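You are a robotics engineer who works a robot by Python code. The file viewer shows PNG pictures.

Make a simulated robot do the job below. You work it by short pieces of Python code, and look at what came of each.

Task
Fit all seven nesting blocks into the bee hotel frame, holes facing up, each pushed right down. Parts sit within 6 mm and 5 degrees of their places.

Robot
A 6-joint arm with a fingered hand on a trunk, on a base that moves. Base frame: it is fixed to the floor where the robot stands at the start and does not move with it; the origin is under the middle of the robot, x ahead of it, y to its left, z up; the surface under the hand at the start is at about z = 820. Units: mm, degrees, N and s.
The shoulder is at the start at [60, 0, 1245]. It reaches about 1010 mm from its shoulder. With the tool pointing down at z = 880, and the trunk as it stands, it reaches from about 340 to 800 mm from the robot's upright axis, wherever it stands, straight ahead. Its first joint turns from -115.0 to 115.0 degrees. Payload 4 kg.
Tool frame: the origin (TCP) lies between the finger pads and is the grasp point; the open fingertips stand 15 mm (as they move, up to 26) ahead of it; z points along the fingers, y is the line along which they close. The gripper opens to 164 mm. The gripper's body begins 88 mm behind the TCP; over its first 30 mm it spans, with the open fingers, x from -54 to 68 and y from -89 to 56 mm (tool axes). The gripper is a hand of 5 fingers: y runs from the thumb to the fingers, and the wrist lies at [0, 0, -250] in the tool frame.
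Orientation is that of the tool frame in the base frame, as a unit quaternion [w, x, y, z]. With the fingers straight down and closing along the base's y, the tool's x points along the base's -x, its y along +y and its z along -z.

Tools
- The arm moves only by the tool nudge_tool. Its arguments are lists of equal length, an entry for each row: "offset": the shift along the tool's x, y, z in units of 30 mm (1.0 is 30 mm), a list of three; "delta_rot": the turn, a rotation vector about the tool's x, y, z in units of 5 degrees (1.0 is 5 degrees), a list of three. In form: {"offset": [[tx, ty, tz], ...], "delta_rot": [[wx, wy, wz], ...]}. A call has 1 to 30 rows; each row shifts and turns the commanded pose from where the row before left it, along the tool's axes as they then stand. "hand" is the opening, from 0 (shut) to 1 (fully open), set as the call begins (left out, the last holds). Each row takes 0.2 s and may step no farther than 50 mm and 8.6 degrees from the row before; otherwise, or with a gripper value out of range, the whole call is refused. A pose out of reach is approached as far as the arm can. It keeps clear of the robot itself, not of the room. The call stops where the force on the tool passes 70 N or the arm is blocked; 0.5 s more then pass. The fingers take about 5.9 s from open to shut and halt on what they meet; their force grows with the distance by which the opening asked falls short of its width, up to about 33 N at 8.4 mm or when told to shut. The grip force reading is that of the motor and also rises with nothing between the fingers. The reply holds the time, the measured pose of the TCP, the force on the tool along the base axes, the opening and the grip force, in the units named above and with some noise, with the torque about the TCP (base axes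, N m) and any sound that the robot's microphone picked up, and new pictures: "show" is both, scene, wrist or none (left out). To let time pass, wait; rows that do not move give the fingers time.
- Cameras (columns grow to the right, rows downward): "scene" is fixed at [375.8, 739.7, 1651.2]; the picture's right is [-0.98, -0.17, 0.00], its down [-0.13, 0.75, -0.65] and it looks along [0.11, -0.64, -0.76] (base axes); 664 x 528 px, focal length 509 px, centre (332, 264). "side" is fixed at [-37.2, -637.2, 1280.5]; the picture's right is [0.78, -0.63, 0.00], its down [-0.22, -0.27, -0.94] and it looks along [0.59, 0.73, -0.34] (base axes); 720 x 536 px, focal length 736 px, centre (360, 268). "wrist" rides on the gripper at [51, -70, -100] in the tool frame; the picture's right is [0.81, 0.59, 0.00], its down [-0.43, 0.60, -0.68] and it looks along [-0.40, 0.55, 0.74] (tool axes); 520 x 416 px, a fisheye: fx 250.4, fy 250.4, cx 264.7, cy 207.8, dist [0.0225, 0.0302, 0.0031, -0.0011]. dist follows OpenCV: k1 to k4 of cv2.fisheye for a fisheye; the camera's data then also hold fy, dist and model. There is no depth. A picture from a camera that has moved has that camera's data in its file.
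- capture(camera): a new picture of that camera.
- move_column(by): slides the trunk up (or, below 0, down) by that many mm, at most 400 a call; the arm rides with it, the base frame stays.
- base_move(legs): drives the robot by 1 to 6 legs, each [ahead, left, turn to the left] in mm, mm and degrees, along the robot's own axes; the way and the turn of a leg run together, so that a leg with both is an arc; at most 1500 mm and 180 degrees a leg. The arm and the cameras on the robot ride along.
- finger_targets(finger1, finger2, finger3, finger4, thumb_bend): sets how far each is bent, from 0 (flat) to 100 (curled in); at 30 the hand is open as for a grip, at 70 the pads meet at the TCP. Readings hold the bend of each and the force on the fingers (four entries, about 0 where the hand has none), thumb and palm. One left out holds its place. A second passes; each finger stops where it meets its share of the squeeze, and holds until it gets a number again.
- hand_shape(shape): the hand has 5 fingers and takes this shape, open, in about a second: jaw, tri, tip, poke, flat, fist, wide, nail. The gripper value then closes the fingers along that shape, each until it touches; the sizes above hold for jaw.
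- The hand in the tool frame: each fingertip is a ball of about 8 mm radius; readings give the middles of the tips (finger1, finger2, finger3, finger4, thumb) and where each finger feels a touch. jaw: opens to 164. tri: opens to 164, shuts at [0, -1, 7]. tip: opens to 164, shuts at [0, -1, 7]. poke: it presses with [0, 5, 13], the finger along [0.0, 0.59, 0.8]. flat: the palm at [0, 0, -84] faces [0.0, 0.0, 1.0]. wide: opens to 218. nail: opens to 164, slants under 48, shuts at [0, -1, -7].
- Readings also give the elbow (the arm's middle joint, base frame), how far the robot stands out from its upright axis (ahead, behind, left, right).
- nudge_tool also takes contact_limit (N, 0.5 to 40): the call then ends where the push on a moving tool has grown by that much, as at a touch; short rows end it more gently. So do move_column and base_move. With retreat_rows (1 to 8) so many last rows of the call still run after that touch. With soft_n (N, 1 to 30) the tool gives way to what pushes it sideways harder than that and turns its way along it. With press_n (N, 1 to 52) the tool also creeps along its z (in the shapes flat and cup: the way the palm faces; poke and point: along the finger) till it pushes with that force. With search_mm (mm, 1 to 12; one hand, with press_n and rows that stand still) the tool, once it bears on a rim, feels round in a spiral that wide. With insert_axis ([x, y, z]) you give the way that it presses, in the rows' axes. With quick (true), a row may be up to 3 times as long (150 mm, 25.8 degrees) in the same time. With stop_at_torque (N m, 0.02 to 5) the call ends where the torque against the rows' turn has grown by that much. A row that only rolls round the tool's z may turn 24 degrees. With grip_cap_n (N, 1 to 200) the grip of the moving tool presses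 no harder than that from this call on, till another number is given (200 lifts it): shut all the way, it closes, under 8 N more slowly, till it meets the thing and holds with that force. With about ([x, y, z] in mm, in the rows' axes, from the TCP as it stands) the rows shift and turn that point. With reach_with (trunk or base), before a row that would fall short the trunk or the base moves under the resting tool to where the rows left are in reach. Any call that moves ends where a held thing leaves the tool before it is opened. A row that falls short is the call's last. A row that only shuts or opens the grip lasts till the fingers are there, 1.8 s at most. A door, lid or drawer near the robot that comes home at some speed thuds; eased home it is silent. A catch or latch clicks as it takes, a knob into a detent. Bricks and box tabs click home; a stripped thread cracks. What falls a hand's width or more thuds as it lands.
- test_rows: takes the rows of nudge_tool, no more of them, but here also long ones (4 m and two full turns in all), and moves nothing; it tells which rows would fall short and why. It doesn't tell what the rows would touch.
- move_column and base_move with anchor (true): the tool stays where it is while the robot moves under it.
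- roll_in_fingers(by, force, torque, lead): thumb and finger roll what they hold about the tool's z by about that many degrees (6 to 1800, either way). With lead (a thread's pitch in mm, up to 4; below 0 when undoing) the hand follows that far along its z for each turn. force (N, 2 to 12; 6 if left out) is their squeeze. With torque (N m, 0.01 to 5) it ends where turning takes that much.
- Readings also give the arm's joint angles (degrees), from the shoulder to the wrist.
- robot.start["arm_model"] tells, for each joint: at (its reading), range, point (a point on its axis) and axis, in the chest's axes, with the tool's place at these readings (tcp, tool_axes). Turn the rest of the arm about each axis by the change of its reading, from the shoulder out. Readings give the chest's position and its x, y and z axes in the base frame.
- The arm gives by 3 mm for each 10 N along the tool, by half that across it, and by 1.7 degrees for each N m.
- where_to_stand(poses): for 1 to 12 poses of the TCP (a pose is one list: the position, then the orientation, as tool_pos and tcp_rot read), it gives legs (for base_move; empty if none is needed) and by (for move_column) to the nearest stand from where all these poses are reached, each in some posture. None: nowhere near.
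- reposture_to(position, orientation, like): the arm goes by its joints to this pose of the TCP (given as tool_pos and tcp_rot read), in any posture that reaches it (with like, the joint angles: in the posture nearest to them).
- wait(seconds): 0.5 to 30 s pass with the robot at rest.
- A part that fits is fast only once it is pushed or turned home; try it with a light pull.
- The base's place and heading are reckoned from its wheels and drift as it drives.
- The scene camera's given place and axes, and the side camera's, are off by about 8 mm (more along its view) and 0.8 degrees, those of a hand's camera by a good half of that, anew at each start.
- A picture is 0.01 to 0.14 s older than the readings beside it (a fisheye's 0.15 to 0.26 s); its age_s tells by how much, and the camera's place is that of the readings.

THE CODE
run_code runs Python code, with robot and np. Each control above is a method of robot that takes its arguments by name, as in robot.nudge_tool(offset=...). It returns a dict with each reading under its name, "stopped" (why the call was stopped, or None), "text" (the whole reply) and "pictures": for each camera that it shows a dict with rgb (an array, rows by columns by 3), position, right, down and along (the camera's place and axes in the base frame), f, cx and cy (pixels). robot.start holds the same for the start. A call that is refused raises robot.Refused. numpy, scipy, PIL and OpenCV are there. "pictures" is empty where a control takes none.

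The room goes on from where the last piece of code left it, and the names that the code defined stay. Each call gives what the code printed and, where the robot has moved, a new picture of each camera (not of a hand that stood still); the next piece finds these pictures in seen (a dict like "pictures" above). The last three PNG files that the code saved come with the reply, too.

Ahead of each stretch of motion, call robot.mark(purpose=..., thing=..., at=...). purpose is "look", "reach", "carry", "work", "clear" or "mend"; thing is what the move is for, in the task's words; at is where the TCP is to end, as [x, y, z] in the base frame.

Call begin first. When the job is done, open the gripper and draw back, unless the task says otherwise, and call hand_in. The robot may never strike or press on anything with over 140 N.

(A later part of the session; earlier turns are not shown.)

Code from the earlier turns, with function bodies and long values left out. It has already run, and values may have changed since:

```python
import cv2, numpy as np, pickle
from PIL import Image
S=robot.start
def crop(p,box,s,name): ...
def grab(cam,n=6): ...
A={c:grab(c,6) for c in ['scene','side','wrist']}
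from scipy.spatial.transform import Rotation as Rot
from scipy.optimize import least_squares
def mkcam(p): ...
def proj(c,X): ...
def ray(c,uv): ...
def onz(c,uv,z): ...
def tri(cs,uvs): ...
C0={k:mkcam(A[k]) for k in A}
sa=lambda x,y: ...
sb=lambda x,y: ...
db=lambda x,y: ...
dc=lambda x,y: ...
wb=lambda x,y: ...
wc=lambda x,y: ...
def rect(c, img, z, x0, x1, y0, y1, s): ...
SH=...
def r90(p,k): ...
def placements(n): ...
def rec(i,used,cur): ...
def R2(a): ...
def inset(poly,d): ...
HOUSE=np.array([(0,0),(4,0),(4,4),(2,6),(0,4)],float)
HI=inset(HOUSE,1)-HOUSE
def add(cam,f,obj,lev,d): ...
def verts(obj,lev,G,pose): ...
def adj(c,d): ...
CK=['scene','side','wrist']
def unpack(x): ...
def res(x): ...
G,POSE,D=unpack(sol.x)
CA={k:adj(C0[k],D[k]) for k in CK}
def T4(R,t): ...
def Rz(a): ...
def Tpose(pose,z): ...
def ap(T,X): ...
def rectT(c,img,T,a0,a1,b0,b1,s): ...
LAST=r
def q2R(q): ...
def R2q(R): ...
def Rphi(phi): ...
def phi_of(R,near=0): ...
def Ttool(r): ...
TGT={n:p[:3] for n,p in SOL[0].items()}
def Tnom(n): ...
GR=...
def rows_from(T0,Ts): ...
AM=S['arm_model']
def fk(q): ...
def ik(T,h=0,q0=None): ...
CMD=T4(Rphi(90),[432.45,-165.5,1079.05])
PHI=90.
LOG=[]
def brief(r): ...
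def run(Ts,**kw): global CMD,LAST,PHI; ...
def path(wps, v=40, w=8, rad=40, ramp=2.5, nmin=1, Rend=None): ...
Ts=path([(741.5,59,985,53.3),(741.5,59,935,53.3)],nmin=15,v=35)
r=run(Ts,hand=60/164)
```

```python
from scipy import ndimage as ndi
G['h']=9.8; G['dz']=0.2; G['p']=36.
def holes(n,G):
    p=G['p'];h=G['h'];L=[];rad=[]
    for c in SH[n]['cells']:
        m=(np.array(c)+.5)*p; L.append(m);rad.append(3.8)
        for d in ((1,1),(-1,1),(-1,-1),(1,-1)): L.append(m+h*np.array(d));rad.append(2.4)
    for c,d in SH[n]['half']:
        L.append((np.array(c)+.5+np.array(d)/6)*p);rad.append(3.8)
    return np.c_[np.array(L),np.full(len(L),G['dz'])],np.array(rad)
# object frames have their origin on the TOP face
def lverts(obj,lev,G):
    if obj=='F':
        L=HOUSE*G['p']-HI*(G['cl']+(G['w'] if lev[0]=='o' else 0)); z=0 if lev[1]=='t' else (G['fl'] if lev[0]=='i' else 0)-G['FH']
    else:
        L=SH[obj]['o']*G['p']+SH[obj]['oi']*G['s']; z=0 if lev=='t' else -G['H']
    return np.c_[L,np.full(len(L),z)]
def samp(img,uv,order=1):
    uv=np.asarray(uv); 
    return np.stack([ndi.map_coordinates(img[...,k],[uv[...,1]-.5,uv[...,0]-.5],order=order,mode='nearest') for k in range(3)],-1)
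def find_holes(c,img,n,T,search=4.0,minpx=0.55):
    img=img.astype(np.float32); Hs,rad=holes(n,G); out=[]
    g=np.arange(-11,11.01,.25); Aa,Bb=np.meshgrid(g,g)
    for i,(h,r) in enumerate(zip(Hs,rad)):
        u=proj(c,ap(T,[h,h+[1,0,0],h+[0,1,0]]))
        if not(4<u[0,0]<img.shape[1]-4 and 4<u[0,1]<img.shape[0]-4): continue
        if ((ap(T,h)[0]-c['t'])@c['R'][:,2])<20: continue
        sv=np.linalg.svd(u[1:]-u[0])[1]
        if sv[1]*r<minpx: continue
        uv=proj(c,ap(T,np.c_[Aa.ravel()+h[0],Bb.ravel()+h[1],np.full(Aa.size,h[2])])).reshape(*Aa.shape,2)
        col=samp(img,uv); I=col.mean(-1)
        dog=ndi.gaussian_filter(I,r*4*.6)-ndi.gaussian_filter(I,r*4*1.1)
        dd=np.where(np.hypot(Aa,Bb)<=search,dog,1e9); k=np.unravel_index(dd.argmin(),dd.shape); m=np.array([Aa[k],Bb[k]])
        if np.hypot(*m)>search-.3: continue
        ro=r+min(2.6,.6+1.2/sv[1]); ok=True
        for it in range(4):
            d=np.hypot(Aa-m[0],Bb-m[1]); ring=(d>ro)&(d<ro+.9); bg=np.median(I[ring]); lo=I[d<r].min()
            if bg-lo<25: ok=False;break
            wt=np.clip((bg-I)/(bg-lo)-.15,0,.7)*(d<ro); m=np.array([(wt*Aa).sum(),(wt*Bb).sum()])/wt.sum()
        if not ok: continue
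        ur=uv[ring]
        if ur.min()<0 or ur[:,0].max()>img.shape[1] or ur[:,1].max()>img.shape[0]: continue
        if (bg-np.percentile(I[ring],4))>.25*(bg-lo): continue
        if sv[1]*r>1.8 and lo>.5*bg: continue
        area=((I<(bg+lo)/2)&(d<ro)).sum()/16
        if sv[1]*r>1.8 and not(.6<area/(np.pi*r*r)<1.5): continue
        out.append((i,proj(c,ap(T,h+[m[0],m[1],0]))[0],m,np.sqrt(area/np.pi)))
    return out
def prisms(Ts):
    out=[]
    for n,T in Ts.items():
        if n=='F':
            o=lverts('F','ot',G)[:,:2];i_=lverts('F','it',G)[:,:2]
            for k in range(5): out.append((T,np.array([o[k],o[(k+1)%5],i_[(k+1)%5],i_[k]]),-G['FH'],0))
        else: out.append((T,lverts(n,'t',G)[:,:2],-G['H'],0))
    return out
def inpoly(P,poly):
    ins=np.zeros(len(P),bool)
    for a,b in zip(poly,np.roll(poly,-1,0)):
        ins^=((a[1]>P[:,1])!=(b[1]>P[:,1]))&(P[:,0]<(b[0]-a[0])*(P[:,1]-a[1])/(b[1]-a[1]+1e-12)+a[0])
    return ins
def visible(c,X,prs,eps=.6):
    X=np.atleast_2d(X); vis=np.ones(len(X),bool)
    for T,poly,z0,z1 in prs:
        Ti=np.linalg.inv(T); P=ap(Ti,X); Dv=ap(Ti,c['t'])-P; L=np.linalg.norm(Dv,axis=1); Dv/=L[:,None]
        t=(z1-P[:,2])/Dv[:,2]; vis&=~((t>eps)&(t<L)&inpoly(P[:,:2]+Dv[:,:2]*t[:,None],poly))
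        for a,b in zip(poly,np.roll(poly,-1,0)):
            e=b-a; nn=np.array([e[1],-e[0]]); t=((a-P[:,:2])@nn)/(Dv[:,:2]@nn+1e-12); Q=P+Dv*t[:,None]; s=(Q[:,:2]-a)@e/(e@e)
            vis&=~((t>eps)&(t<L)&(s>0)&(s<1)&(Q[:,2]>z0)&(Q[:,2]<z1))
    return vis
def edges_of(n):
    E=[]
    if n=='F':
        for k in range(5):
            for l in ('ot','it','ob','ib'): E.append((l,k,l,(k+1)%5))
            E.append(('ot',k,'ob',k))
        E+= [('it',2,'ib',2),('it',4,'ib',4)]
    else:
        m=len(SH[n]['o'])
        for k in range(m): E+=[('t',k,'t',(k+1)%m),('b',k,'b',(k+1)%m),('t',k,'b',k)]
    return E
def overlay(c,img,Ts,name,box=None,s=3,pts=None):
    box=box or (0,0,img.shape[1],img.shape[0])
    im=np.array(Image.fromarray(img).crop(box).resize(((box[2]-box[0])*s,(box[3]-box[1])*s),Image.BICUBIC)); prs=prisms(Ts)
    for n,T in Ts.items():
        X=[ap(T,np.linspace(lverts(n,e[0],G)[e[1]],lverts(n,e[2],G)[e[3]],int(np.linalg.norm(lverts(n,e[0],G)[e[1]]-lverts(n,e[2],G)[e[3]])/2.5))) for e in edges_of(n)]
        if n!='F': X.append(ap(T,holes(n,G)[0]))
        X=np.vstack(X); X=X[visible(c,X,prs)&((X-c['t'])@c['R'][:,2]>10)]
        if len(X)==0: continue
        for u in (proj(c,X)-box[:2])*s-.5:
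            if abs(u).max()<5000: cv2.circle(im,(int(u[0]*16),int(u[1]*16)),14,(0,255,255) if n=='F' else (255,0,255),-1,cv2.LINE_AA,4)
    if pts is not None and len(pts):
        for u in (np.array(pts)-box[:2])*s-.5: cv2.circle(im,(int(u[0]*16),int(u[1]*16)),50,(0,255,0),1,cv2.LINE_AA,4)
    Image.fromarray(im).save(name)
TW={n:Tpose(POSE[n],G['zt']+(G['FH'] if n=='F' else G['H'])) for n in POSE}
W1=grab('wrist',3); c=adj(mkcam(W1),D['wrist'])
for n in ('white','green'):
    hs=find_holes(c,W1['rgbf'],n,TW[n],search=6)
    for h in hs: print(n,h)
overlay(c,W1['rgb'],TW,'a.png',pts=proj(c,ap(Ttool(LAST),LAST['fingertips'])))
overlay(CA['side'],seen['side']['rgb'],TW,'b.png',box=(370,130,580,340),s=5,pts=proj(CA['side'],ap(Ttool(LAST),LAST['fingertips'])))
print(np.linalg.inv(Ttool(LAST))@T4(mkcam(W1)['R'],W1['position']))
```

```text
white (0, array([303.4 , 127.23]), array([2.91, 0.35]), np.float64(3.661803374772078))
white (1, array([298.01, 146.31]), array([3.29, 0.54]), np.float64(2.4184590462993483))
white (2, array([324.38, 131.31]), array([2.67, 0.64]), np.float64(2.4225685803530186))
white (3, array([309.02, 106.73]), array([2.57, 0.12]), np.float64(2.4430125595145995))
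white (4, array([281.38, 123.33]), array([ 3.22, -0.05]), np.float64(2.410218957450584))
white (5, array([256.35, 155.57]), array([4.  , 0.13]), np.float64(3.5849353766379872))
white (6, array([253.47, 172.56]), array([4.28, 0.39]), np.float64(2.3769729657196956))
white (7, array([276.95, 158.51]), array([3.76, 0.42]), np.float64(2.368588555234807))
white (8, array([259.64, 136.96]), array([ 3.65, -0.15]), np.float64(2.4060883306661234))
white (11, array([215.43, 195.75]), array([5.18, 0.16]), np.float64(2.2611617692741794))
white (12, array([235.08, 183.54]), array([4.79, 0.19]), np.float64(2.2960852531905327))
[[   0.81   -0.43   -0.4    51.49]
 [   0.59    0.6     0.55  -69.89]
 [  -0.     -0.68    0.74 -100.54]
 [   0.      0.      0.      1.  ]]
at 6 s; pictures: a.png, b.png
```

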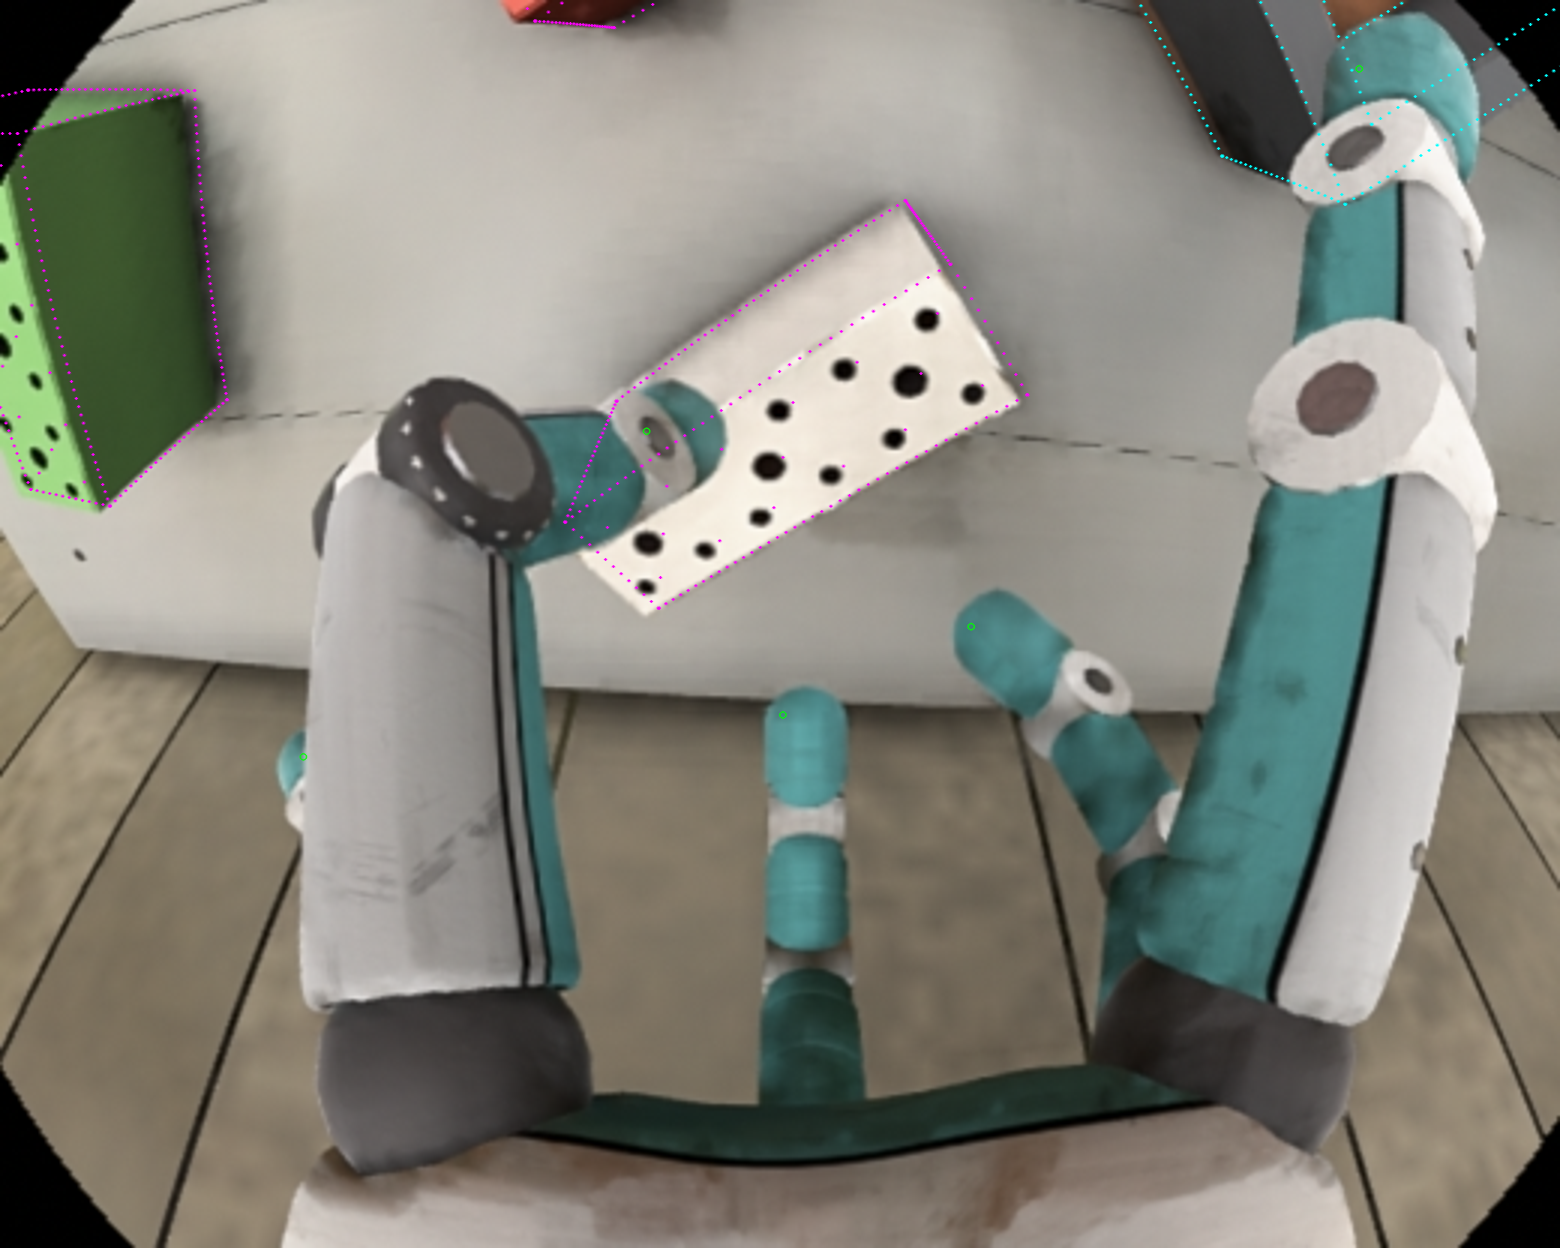

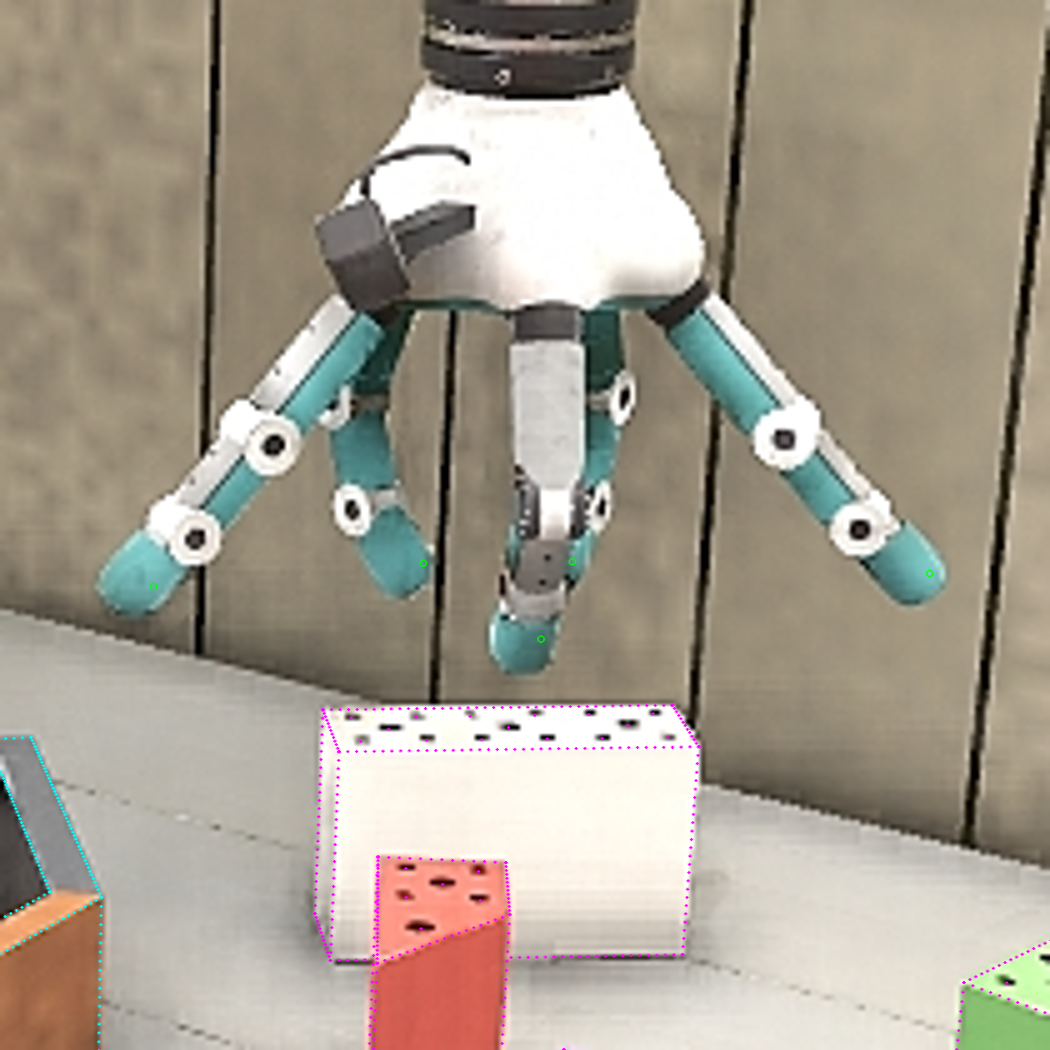

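```python
_c=mkcam(W1); XN=np.linalg.inv(Ttool(LAST))@T4(_c['R'],_c['t']); XN[:3,3]=[51,-70,-100]
WI={k:_c[k] for k in ('f','cx','cy','dist')}
def dT(d): return T4(Rot.from_rotvec(np.radians(d[3:6])).as_matrix(),d[:3])
def wcam(Tt,d=None):
    T=Tt@XN@dT(D['wrist'] if d is None else d); return dict(WI,R=T[:3,:3],t=T[:3,3])
def hand_pts(tips):
    out=[]
    for t in np.array(tips):
        r=np.hypot(*t[:2]); e=t[:2]/r; b=np.array([42.,-92]); tp=np.array([r,t[2]]); d=tp-b; L=np.linalg.norm(d); nn=np.array([d[1],-d[0]])/L
        sag=np.sqrt(max(112**2-L*L,0))*.42
        pl=[b,b+.48*d+sag*nn,b+.8*d+.6*sag*nn,tp]
        for (p,q),rr in zip(zip(pl[:-1],pl[1:]),(14,14,12)):
            for s in np.linspace(0,1,12):
                m=p+(q-p)*s; out.append([*(e*m[0]),m[1],rr])
        out.append([*(e*pl[1][0]),pl[1][1],17])
    return np.array(out)
def hand_free(c,X,Tt,tips):
    Hp=hand_pts(tips)
    if c['dist'] is None: Hp=np.vstack([Hp,[[0,0,z,58] for z in range(-110,-400,-25)],[[51,-70,-105,25]]])
    P=ap(Tt,Hp[:,:3])-c['t']; L=np.linalg.norm(P,axis=1); d=X-c['t']; d/=np.linalg.norm(d,axis=1)[:,None]
    ok=(np.arccos(np.clip(d@(P/L[:,None]).T,-1,1))>np.arcsin(np.clip(Hp[:,3]/L,0,1))).all(1)
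    if c['dist'] is not None:
        u=proj(c,X); ok&=(u[:,1]<350)&(np.hypot(u[:,0]-264.7,u[:,1]-207.8)<290)
    return ok
def find_edges(c,img,n,Ts,Tt,tips,srch=3.,step=4,only=None):
    img=img.astype(np.float32); prs=prisms(Ts); T=Ts[n]; out=[]
    ts=np.arange(-srch-1,srch+1.01,.25)
    for e in edges_of(n):
        if only and not only(e): continue
        a=lverts(n,e[0],G)[e[1]];b=lverts(n,e[2],G)[e[3]]
        Xe=ap(T,np.linspace(a,b,9))
        if ((Xe-c['t'])@c['R'][:,2]).max()<10: continue
        Lp=np.linalg.norm(np.diff(proj(c,Xe),axis=0),axis=1).sum()
        if Lp<10: continue
        f=np.linspace(3.5/Lp,1-3.5/Lp,int(np.clip(Lp/step,2,30))); X=ap(T,a+(b-a)*f[:,None]); u=proj(c,X); tg=proj(c,ap(T,a+(b-a)*(f[:,None]+.001)))-u; tg/=np.linalg.norm(tg,axis=1)[:,None]; nr=np.c_[-tg[:,1],tg[:,0]]
        m=srch+2
        ok=visible(c,X,prs)&hand_free(c,X,Tt,tips)&(u[:,0]>m)&(u[:,1]>m)&(u[:,0]<img.shape[1]-m)&(u[:,1]<img.shape[0]-m)
        for j in np.where(ok)[0]:
            pr=np.mean([samp(img,u[j]+ts[:,None]*nr[j]+o*tg[j]) for o in (-1.5,-.5,.5,1.5)],0)
            g=np.linalg.norm(ndi.gaussian_filter1d(pr,2,axis=0,order=1,mode='nearest'),axis=1)*4
            k=g[4:-4].argmax()+4
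            if k<=4 or k>=len(g)-5 or g[k]<9: continue
            o=ts[k]+.25*.5*(g[k-1]-g[k+1])/(g[k-1]-2*g[k]+g[k+1])
            out.append((e,f[j],u[j]+o*nr[j],nr[j],o))
    return out
# views: cam, img, Tt (reading), tips, objs {name: pose key}
VIEWS=[]
PS={n+'0':np.array(POSE[n],float) for n in POSE}   # planar poses; key ending 0: on the table, else in the frame
def Tkey(k,G=None,PS_=None):
    G_=G or globals()['G']; p=(PS_ or PS)[k]
    return Tpose(p,G_['zt']+(G_['FH'] if k[0]=='F' else G_['H']+(0 if k[-1]=='0' else G_['fl'])))
CUR={n:n+'0' for n in POSE}
def vcam(v,D_=None,e=None):
    D_=D_ or D
    if v['cam']!='wrist': return adj(C0[v['cam']],D_[v['cam']])
    return wcam(v['Tt']@dT(v['e'] if e is None else e),D_['wrist'])
def mkview(cam,p,r,objs=None):
    c=mkcam(p)
    return dict(cam=cam,img=p.get('rgbf',p['rgb']),rgb=p['rgb'],Tt=Ttool(r),Tc=T4(c['R'],c['t']),tips=np.array(r['fingertips']),objs=dict(CUR if objs is None else objs),e=np.zeros(6),H={},E={},tipobs={},held=None,q=r['joint angles'])
def vT(v):
    Ts={n:Tkey(k) for n,k in v['objs'].items()}
    if v['held']: Ts[v['held'][0]]=v['Tt']@dT(v['e'])@v['held'][1]
    return Ts
def detect(v,search=4,srch=2.5,edges=True):
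    c=vcam(v); Ts=vT(v); prs=prisms(Ts); Tt=v['Tt']@dT(v['e']); v['H']={};v['E']={}
    for n in v['objs']:
        hs=find_holes(c,v['img'],n,Ts[n],search) if n!='F' else []
        if hs:
            X=ap(Ts[n],holes(n,G)[0][[h[0] for h in hs]]); ok=visible(c,X,prs)&hand_free(c,X,Tt,v['tips']); hs=[h for h,o in zip(hs,ok) if o]
        if hs: v['H'][n]=(np.array([h[0] for h in hs]),np.array([h[1] for h in hs]))
        es=find_edges(c,v['img'],n,Ts,Tt,v['tips'],srch) if edges else []
        if es: v['E'][n]=packE(n,es)
def allv(n,G): return np.vstack([lverts(n,l,G) for l in (('ot','it','ob','ib') if n=='F' else 'tb')])
def packE(n,es):
    lv=('ot','it','ob','ib') if n=='F' else ('t','b'); m=5 if n=='F' else len(SH[n]['o'])
    return (np.array([lv.index(e[0][0])*m+e[0][1] for e in es]),np.array([lv.index(e[0][2])*m+e[0][3] for e in es]),np.array([e[1] for e in es]),np.array([e[2] for e in es]),np.array([e[3] for e in es]))
def resH(c,n,T,H,g): return (proj(c,ap(T,holes(n,g)[0][H[0]]))-H[1]).ravel()
def resE(c,n,T,E,g):
    V=allv(n,g); X=V[E[0]]+(V[E[1]]-V[E[0]])*E[2][:,None]; return ((proj(c,ap(T,X))-E[3])*E[4]).sum(1)
GP=dict(p=(36,.5),s=(.8,.5),H=(67.5,2),zt=(820,2),FH=(60,2),fl=(8,1),cl=(.7,1),w=(12.5,2),h=(9.8,.5),dz=(.2,.2))
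def BA(views=None,verbose=True,fixG=False):
    global G,D,PS
    views=views or VIEWS; gk=[] if fixG else list(GP); pk=sorted({k for v in views for n,k in v['objs'].items() if n in v['H'] or n in v['E']}); wv=[v for v in views if v['cam']=='wrist']
    x0=np.r_[[G[k] for k in gk],np.concatenate([D[k] for k in CK]),np.concatenate([PS[k] for k in pk]),np.concatenate([v['e'] for v in wv])]
    def un(x):
        g=dict(G); g.update(zip(gk,x)); i=len(gk); d={k:x[i+6*j:i+6*j+6] for j,k in enumerate(CK)}; i+=18
        ps=dict(PS); ps.update({k:x[i+3*j:i+3*j+3] for j,k in enumerate(pk)}); i+=3*len(pk)
        return g,d,ps,{id(v):x[i+6*j:i+6*j+6] for j,v in enumerate(wv)}
    def f(x,rep=False):
        g,d,ps,es=un(x); r=[]
        for v in views:
            c=vcam(v,d,es.get(id(v))); rh=[resH(c,n,Tkey(v['objs'][n],g,ps),H,g) for n,H in v['H'].items()]; re=[resE(c,n,Tkey(v['objs'][n],g,ps),E,g) for n,E in v['E'].items()]
            Tt=v['Tt']@dT(es.get(id(v),np.zeros(6))); rt=[proj(c,ap(Tt,v['tips'][i]))[0]-u for i,u in v['tipobs'].items()]
            r+=[a/.2 for a in rh]+[a/.6 for a in re]+[a/(1.5 if v['cam']=='wrist' else 1) for a in rt]
            if rep: print(v['cam'],[(len(np.concatenate(a)),round(float(np.median(abs(np.concatenate(a))))*1.48,2)) if a else None for a in (rh,re,rt)],es.get(id(v)))
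        r=np.concatenate(r); r=np.sign(r)*np.sqrt(2*np.log1p(r*r/2))
        pr=[d[k]/(np.array([5,5,8,.5,.5,.5])*(.6 if k=='wrist' else 1)) for k in CK]+[e/np.array([.7,.7,.7,.12,.12,.12]) for e in es.values()]+[np.array([(g[k]-GP[k][0])/GP[k][1] for k in gk])]+[(ps[k]-PS[k])/[20,20,.3] for k in pk]
        return np.r_[r,np.concatenate(pr)]
    s=least_squares(f,x0,x_scale='jac',max_nfev=25)
    if verbose: f(s.x,True)
    G,D,PS,es=un(s.x)
    for v in wv: v['e']=es[id(v)]
    if verbose:
        print({k:round(float(v),2) for k,v in G.items()}); print(D)
        print({k:(np.round(PS[k][:2],1).tolist(),round(float(np.degrees(PS[k][2])),2)) for k in pk})
for k in CK: VIEWS.append(mkview(k,A[k],S)); detect(VIEWS[-1],search=3,srch=2)
v=mkview('wrist',W1,LAST); detect(v,search=6,edges=False); v['tipobs']={2:np.array([806,728])/3,1:np.array([998,634])/3,4:np.array([672,435])/3,0:np.array([1402,85])/3}; VIEWS.append(v)
v=mkview('side',seen['side'],LAST,{}); v['tipobs']={i:np.array([370,130])+np.array(u)/5 for i,u in {0:(133,583),1:(402,570),4:(522,644),3:(913,572)}.items()}; VIEWS.append(v)
import time; t0=time.time(); BA(); print(time.time()-t0)
for v in VIEWS[:4]: detect(v,search=3,srch=2.5)
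BA()
v=VIEWS[3]; overlay(vcam(v),v['rgb'],vT(v),'a.png',pts=np.vstack([proj(vcam(v),ap(v['Tt']@dT(v['e']),v['tips']))]+[E[3] for E in v['E'].values()]))
```

```text
scene [(180, 0.07), (577, 0.25), None] None
side [(156, 0.09), (854, 0.28), None] None
wrist [(64, 0.05), (415, 0.25), None] [-0.2  -0.17 -0.5  -0.03  0.01 -0.01]
wrist [(22, 0.05), None, (8, 1.29)] [ 0.59  0.24  0.35 -0.01  0.02  0.03]
side [None, None, (8, 0.59)] None
{'p': 35.87, 's': 0.49, 'H': 67.99, 'zt': 820.44, 'FH': 60.47, 'fl': 8.69, 'cl': 0.68, 'w': 13.24, 'h': 9.76, 'dz': 0.73}
{'scene': array([-1.6 , -5.17,  8.67,  0.09, -0.43,  0.63]), 'side': array([-0.74, -3.1 ,  2.23, -0.36,  0.29, -0.02]), 'wrist': array([-4.09, -2.45,  1.72, -0.09,  0.12,  0.11])}
{'F0': ([393.9, 163.0], -76.41), 'blue0': ([556.6, 521.3], -155.36), 'green0': ([697.0, -143.7], -87.94), 'orange0': ([479.1, -247.9], -63.53), 'purple0': ([521.2, -121.8], -76.88), 'red0': ([665.7, -19.3], 133.66), 'white0': ([687.4, 68.0], -37.22), 'yellow0': ([494.1, 316.6], -92.07)}
6.128450632095337
scene [(178, 0.08), (578, 0.27), None] None
side [(162, 0.09), (886, 0.28), None] None
wrist [(58, 0.06), (455, 0.25), None] [-0.21 -0.15 -0.49 -0.   -0.   -0.02]
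wrist [(34, 0.05), (204, 0.3), (8, 1.25)] [ 0.55  0.18  0.35 -0.03  0.03  0.04]
side [None, None, (8, 0.58)] None
{'p': 35.88, 's': 0.54, 'H': 67.97, 'zt': 820.42, 'FH': 60.52, 'fl': 8.72, 'cl': 0.67, 'w': 13.24, 'h': 9.76, 'dz': 0.84}
{'scene': array([-1.24, -4.96,  9.05,  0.1 , -0.45,  0.63]), 'side': array([-0.55, -3.32,  2.07, -0.37,  0.28, -0.03]), 'wrist': array([-4.1 , -2.47,  1.7 , -0.1 ,  0.12,  0.11])}
{'F0': ([393.8, 162.9], -76.41), 'blue0': ([556.5, 521.1], -155.38), 'green0': ([697.1, -143.8], -87.96), 'orange0': ([479.2, -247.9], -63.52), 'purple0': ([521.3, -121.9], -76.86), 'red0': ([665.7, -19.4], 133.68), 'white0': ([687.4, 67.9], -37.27), 'yellow0': ([494.0, 316.5], -92.17)}
at 6 s; pictures: a.png
```

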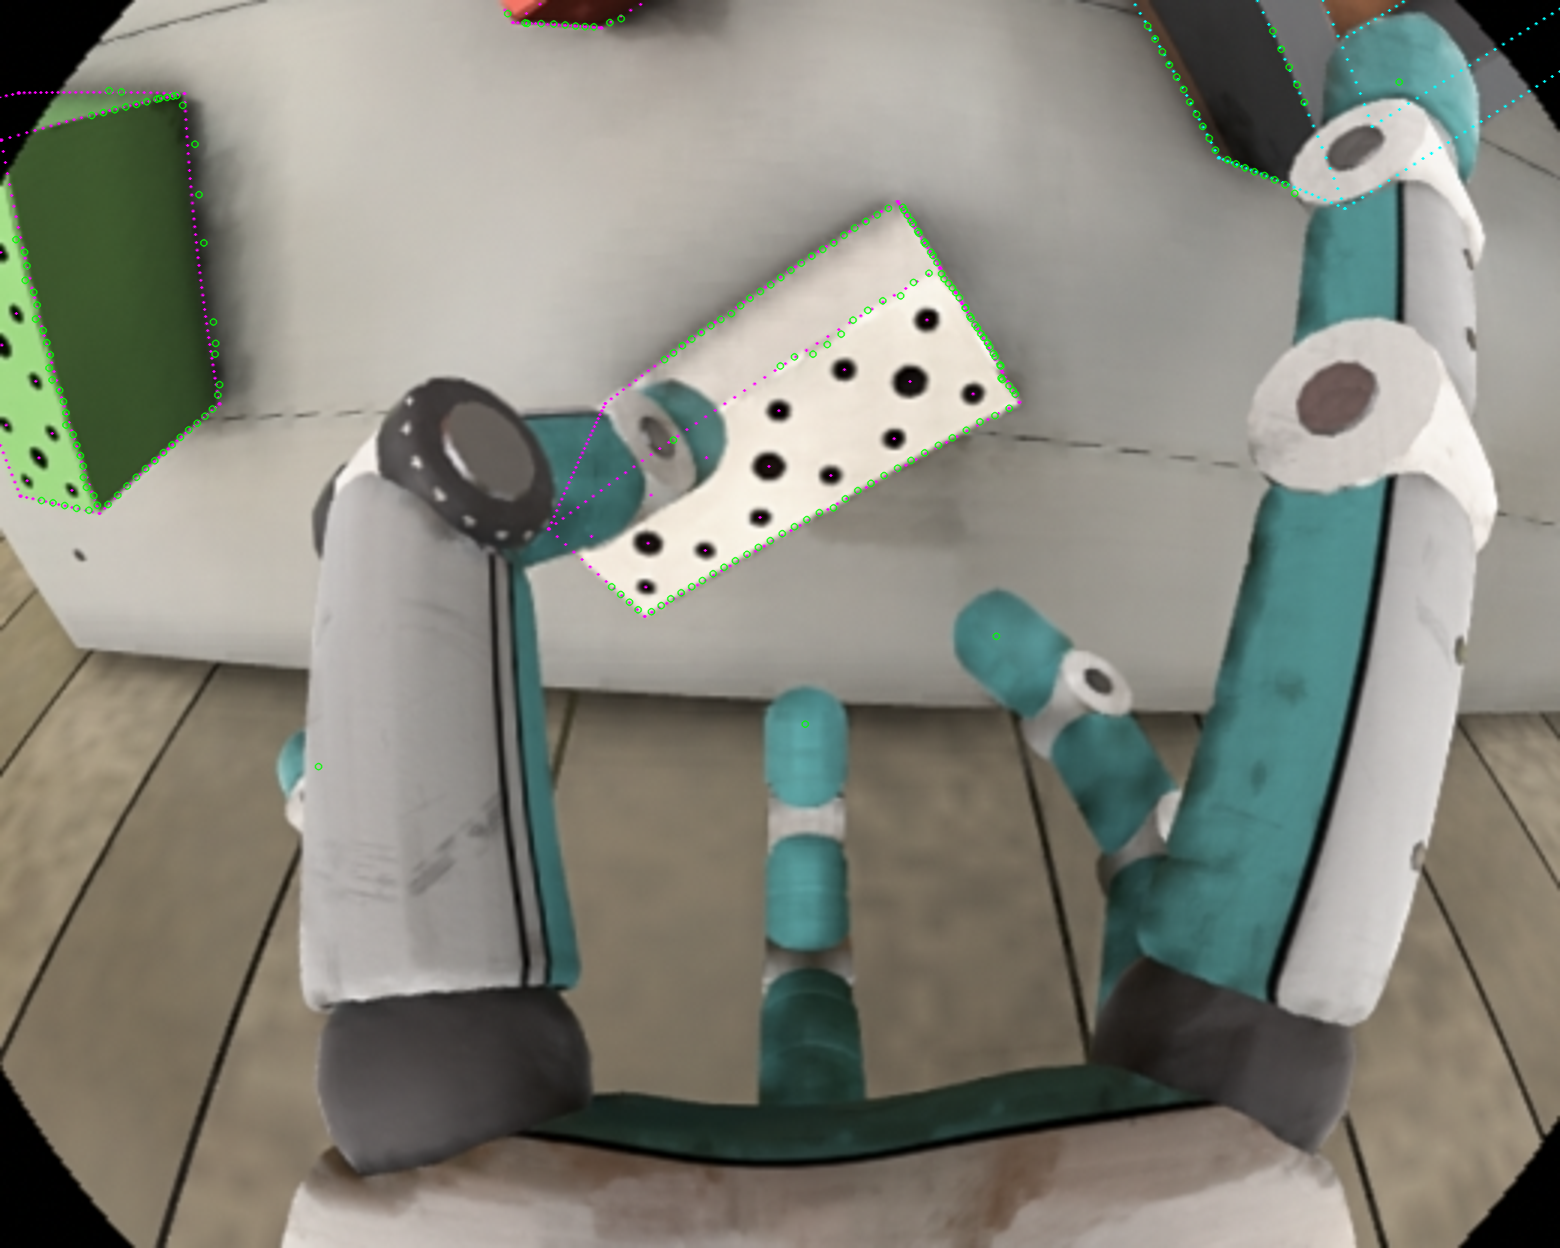

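```python
def grasp_pose(n,depth=9,near=None):
    g,h=GR[n]; T=Tkey(CUR[n]); p=ap(T,[*g,7-depth])[0]; f=np.degrees(PS[CUR[n]][2])+h
    az=np.degrees(np.arctan2(p[1],p[0]-60)); f+=360*np.round((az-f)/360)
    return np.r_[p,f]
def dist_prisms(X,Ts):
    out=[]
    for x in np.atleast_2d(X):
        best=(1e9,None)
        for n in Ts:
            for T,poly,z0,z1 in prisms({n:Ts[n]}):
                P=ap(np.linalg.inv(T),x); a=poly;e=np.roll(poly,-1,0)-a; s=np.clip(((P[0,:2]-a)*e).sum(1)/(e*e).sum(1),0,1)
                d=0 if inpoly(P[:,:2],poly)[0] else np.linalg.norm(a+e*s[:,None]-P[0,:2],axis=1).min()
                d=np.hypot(d,max(P[0,2]-z1,0))
                if d<best[0]: best=(round(float(d),1),n)
        out.append(best)
    return out
for n in GR:
    g=grasp_pose(n); print(n,g,dist_prisms(ap(T4(Rphi(g[3]),g[:3]),LAST['fingertips']),{k:Tkey(CUR[k]) for k in CUR if k!=n}))
g=grasp_pose('white')
robot.mark(purpose='reach',thing='white nesting block',at=g[:3].tolist())
r=run(path([g+[0,0,25,0],g],v=15,rad=15),hand=50/164)
r=run([CMD]*2,hand=0,grip_cap_n=15); print(r['text'])
```

```text
white [742.88  51.67 886.39  52.73] [(29.4, 'F'), (120.2, 'F'), (140.4, 'red'), (96.6, 'green'), (68.7, 'red')]
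orange [ 516.04 -287.67  886.39 -153.52] [(186.7, 'green'), (136.1, 'purple'), (107.1, 'purple'), (11.1, 'purple'), (80.3, 'purple')]
green [ 749.6  -157.19  886.39   92.04] [(70.0, 'purple'), (120.3, 'red'), (129.7, 'white'), (212.3, 'white'), (162.1, 'purple')]
purple [ 534.98 -160.42  886.39  -31.86] [(29.1, 'red'), (65.9, 'orange'), (21.3, 'orange'), (37.0, 'orange'), (86.0, 'orange')]
yellow [534.43 310.41 886.39 -47.17] [(45.6, 'blue'), (98.2, 'F'), (61.0, 'F'), (74.4, 'F'), (129.3, 'F')]
red [633.33 -21.65 886.39 133.68] [(8.1, 'purple'), (62.9, 'F'), (60.5, 'F'), (7.9, 'white'), (89.7, 'purple')]
blue [552.96 492.03 886.39  24.62] [(235.2, 'yellow'), (180.1, 'yellow'), (146.4, 'yellow'), (45.4, 'yellow'), (126.8, 'yellow')]
t 7.1 stop None pos [743.5, 51.7, 887.3] phi 52.91 tilt [-0.33  0.11] | err [0.62 0.03 0.91] F [0.1, -0.5, 0.4] M [-0.03, -0.02, -0.01] w 51.3 ff 0.1 [0.1, 0.0, 0.1, 0.0, 0.0, 0.1]
t 8.8 stop None pos [743.5, 51.6, 886.8] phi 52.91 tilt [-0.33  0.11] | err [ 0.62 -0.07  0.41] F [0.4, 0.9, 0.1] M [0.01, 0.02, -0.01] w 37.5 ff 14.9 [0.1, 6.9, 6.8, 0.1, 13.8, 0.0]
    mean force: [-0.07, 0.06, 0.21]
    touch: [-, [12.8, 16.3, 5.3], [-13.8, 15.7, 4.9], -, [-0.5, -19.1, 5.6]]
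t: 8.8
tool_pos: [743.5, 51.6, 886.8]
tcp_rot: [-0.003, 0.318, 0.948, 0.0]
force: [0.4, 0.9, 0.1]
mean force: [-0.07, 0.06, 0.21]
moment: [0.01, 0.02, -0.01]
width: 37.5
finger_force: 14.9
shape: tri
bend: [19.0, 62.0, 62.0, 19.0, 61.0]
finger forces: [0.1, 6.9, 6.8, 0.1, 13.8, 0.0]
fingertips: [[98.4, -31.6, -0.4], [13.6, 20.6, 4.9], [-13.7, 20.8, 5.3], [-99.1, -31.6, 0.9], [0.1, -23.9, 6.6]]
touch: [-, [12.8, 16.3, 5.3], [-13.8, 15.7, 4.9], -, [-0.5, -19.1, 5.6]]
joint angles: [-4.2, 66.0, 0.0, 61.5, 0.2, 52.7, -48.9]
elbow: [397.2, 24.1, 1350.7]
joints allow a turn about the tool's z of: [220.0, -120.0]
trunk travel left (down, up): [-773.0, 217.0]
robot x, y, heading: [0.0, 1.4, -0.1]
stands out: [814.0, 308.0, 308.0, 308.0]
chest position: [3.9, 1.1, 1245.0]
chest axes: [[1.0, 0.0, -0.0025], [0.0, 1.0, -0.0011], [0.0025, 0.0011, 1.0]]
at 9 s; pictures: scene, wrist, side
```

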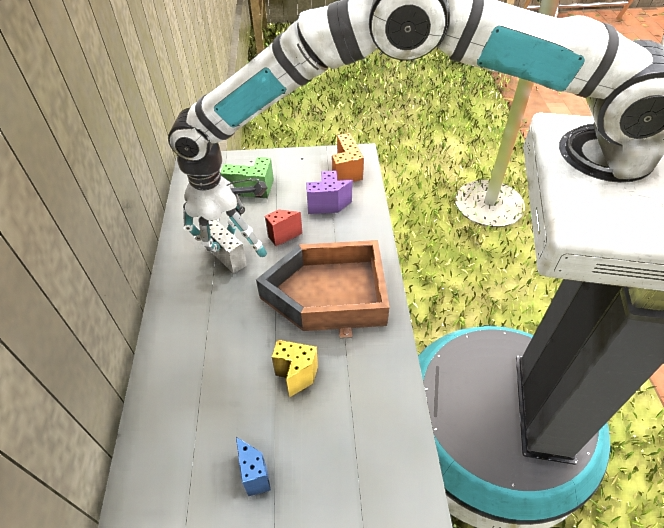

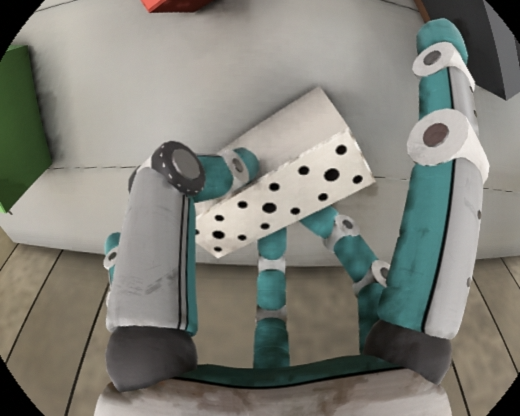

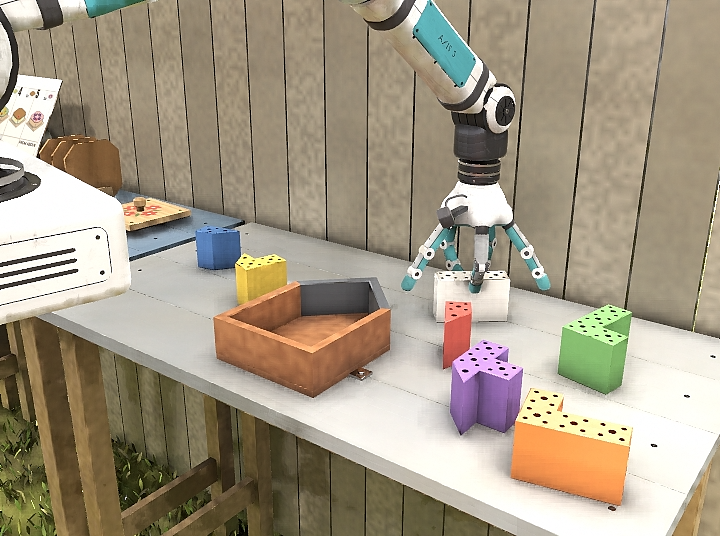

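```python
inv=np.linalg.inv
def fit6(v,n,T0,searches=(6,3,2),planar=False,verbose=True,edges=True):
    c=vcam(v); T=T0.copy(); Tt=v['Tt']@dT(v['e'])
    for it,sr in enumerate(searches):
        Ts=vT(v); Ts[n]=T
        hs=find_holes(c,v['img'],n,T,sr)
        if hs:
            X=ap(T,holes(n,G)[0][[h[0] for h in hs]]); ok=visible(c,X,prisms(Ts)); hs=[h for h,o in zip(hs,ok) if o]
        if len(hs)<2: print(n,'too few holes',len(hs)); return None
        H=(np.array([h[0] for h in hs]),np.array([h[1] for h in hs]))
        es=find_edges(c,v['img'],n,Ts,Tt,v['tips'],3) if it and edges else []; E=packE(n,es) if es else None
        cen=T4(np.eye(3),holes(n,G)[0].mean(0))
        def f(d):
            U=T@cen@dT(d)@inv(cen); r=resH(c,n,U,H,G)/(.15 if it else 1)
            if E: r=np.r_[r,resE(c,n,U,E,G)/1.]
            return np.r_[np.sign(r)*np.sqrt(2*np.log1p(r*r/2)),d/([20,20,.001,.001,.001,10] if planar else [20,20,10,3,3,10])]
        s=least_squares(f,np.zeros(6)); T=T@cen@dT(s.x)@inv(cen)
    if verbose: print(' fit',v['cam'],n,len(hs),'holes rms %.2f'%resH(c,n,T,H,G).std(),'edges',len(es),'%.2f'%(np.median(abs(resE(c,n,T,E,G)))*1.48) if E else '')
    return T
def desc(T): return 'pos %s yaw %.2f tilt %s'%(T[:3,3],np.degrees(np.arctan2(T[1,0],T[0,0])),np.degrees(T[:2,2]))
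def look(held=None,n=2):
    v=mkview('wrist',grab('wrist',n),LAST,{k:x for k,x in CUR.items() if k!=held})
    return v
v=look('white'); T=fit6(v,'white',Tkey('white0')); HB=inv(v['Tt'])@T
print(desc(T),'\n',desc(Tkey('white0')),'\n',desc(HB)); print((inv(v['Tt'])@v['Tc'])[:3,3])
def Tslot(n,da=0,db=0,up=0,dth=0):
    # block top pose in the world; up = height over the seated place
    cen=T4(np.eye(3),holes(n,G)[0].mean(0)*[1,1,0]); k,tx,ty=TGT[n]
    return Tkey('F0')@T4(Rz(k*np.pi/2),[tx*G['p']+da,ty*G['p']+db,G['fl']+G['H']-G['FH']+up])@cen@T4(Rz(np.radians(dth)),[0,0,0])@inv(cen)
def wp(T):
    az=np.degrees(np.arctan2(T[1,3],T[0,3]-60)); return np.r_[T[:3,3],phi_of(T[:3,:3],az)]
U=Tslot('white',4,4,62)@inv(HB); print(desc(U),wp(U))
```

```text
fit wrist white 14 holes rms 0.06 edges 74 0.29
pos [690.2   68.93 888.68] yaw -37.29 tilt [-0.08 -0.63] 
 pos [687.37  67.9  888.39] yaw -37.27 tilt [ 0. -0.] 
 pos [ 52.98 -18.32  -1.55] yaw -179.80 tilt [ 0.01 -0.66]
[ 52.88 -70.95 -99.27]
pos [429.05 112.87 957.35] yaw 103.80 tilt [-0.64 -0.15] [429.05 112.87 957.35  13.8 ]
at 9 s; pictures: none, as the robot has not moved
```

```python
robot.mark(purpose='carry',thing='white nesting block',at=(Tslot('white')@inv(HB))[:3,3].tolist())
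g0=wp(CMD); u=wp(U)
Ts=path([np.r_[g0[:2],980,g0[3]],np.r_[u[:2],980,u[3]],u],v=32,rad=35,ramp=4); print(len(Ts))
r=run(Ts); print(r['fingertips'])
v=look('white'); T=fit6(v,'white',v['Tt']@HB); HB=inv(v['Tt'])@T; v['held']=('white',HB); print(desc(HB))
detect(v,search=5,srch=6); VIEWS.append(v); BA(verbose=False); detect(v,search=3,srch=2.5); BA()
overlay(vcam(v),v['rgb'],vT(v),'a.png')
```

```text
16
t 12.4 stop None pos [428.9, 111.9, 958.1] phi 13.81 tilt [-0.34  0.12] | err [-0.15 -0.97  0.75] F [-0.8, -0.4, -1.0] M [-0.01, 0.0, 0.0] w 36.1 ff 15.1 [0.0, 8.2, 8.2, 0.0, 16.4, 0.0]
    touch: [-, [14.1, 15.7, 6.4], [-14.2, 15.6, 6.3], -, [-0.3, -19.8, 6.4]]
[[88.8, -28.7, 4.7], [14.5, 20.3, 6.1], [-14.5, 19.9, 6.3], [-89.1, -29.2, 5.1], [0.4, -25.0, 6.6]]
 fit wrist white 14 holes rms 0.06 edges 70 0.26
pos [ 53.02 -20.12  -1.  ] yaw 179.88 tilt [-0.14 -1.23]
scene [(178, 0.08), (578, 0.27), None] None
side [(162, 0.1), (886, 0.29), None] None
wrist [(58, 0.06), (455, 0.25), None] [-0.13 -0.48  0.84  0.15  0.1   0.03]
wrist [(34, 0.07), (204, 0.31), (8, 1.48)] [ 0.49 -0.07  1.84  0.04  0.08  0.08]
side [None, None, (8, 0.58)] None
wrist [(18, 0.12), (228, 0.48), None] [ 0.42  0.49 -3.15 -0.26 -0.15 -0.12]
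{'p': 35.92, 's': 0.54, 'H': 68.06, 'zt': 819.78, 'FH': 60.59, 'fl': 8.78, 'cl': 0.55, 'w': 13.33, 'h': 9.77, 'dz': 0.82}
{'scene': array([ 0.16, -4.48,  8.68,  0.11, -0.49,  0.61]), 'side': array([-0.34, -2.92,  0.65, -0.38,  0.25, -0.03]), 'wrist': array([-4.04, -2.34,  0.57, -0.26,  0.2 ,  0.05])}
{'F0': ([393.0, 162.8], -76.41), 'blue0': ([555.5, 521.4], -155.34), 'green0': ([696.8, -144.0], -87.93), 'orange0': ([478.8, -248.4], -63.5), 'purple0': ([520.8, -122.3], -76.82), 'red0': ([665.3, -19.5], 133.75), 'white0': ([686.9, 67.8], -37.21), 'yellow0': ([493.2, 316.6], -92.14)}
at 12 s; pictures: scene, wrist, side, a.png
```

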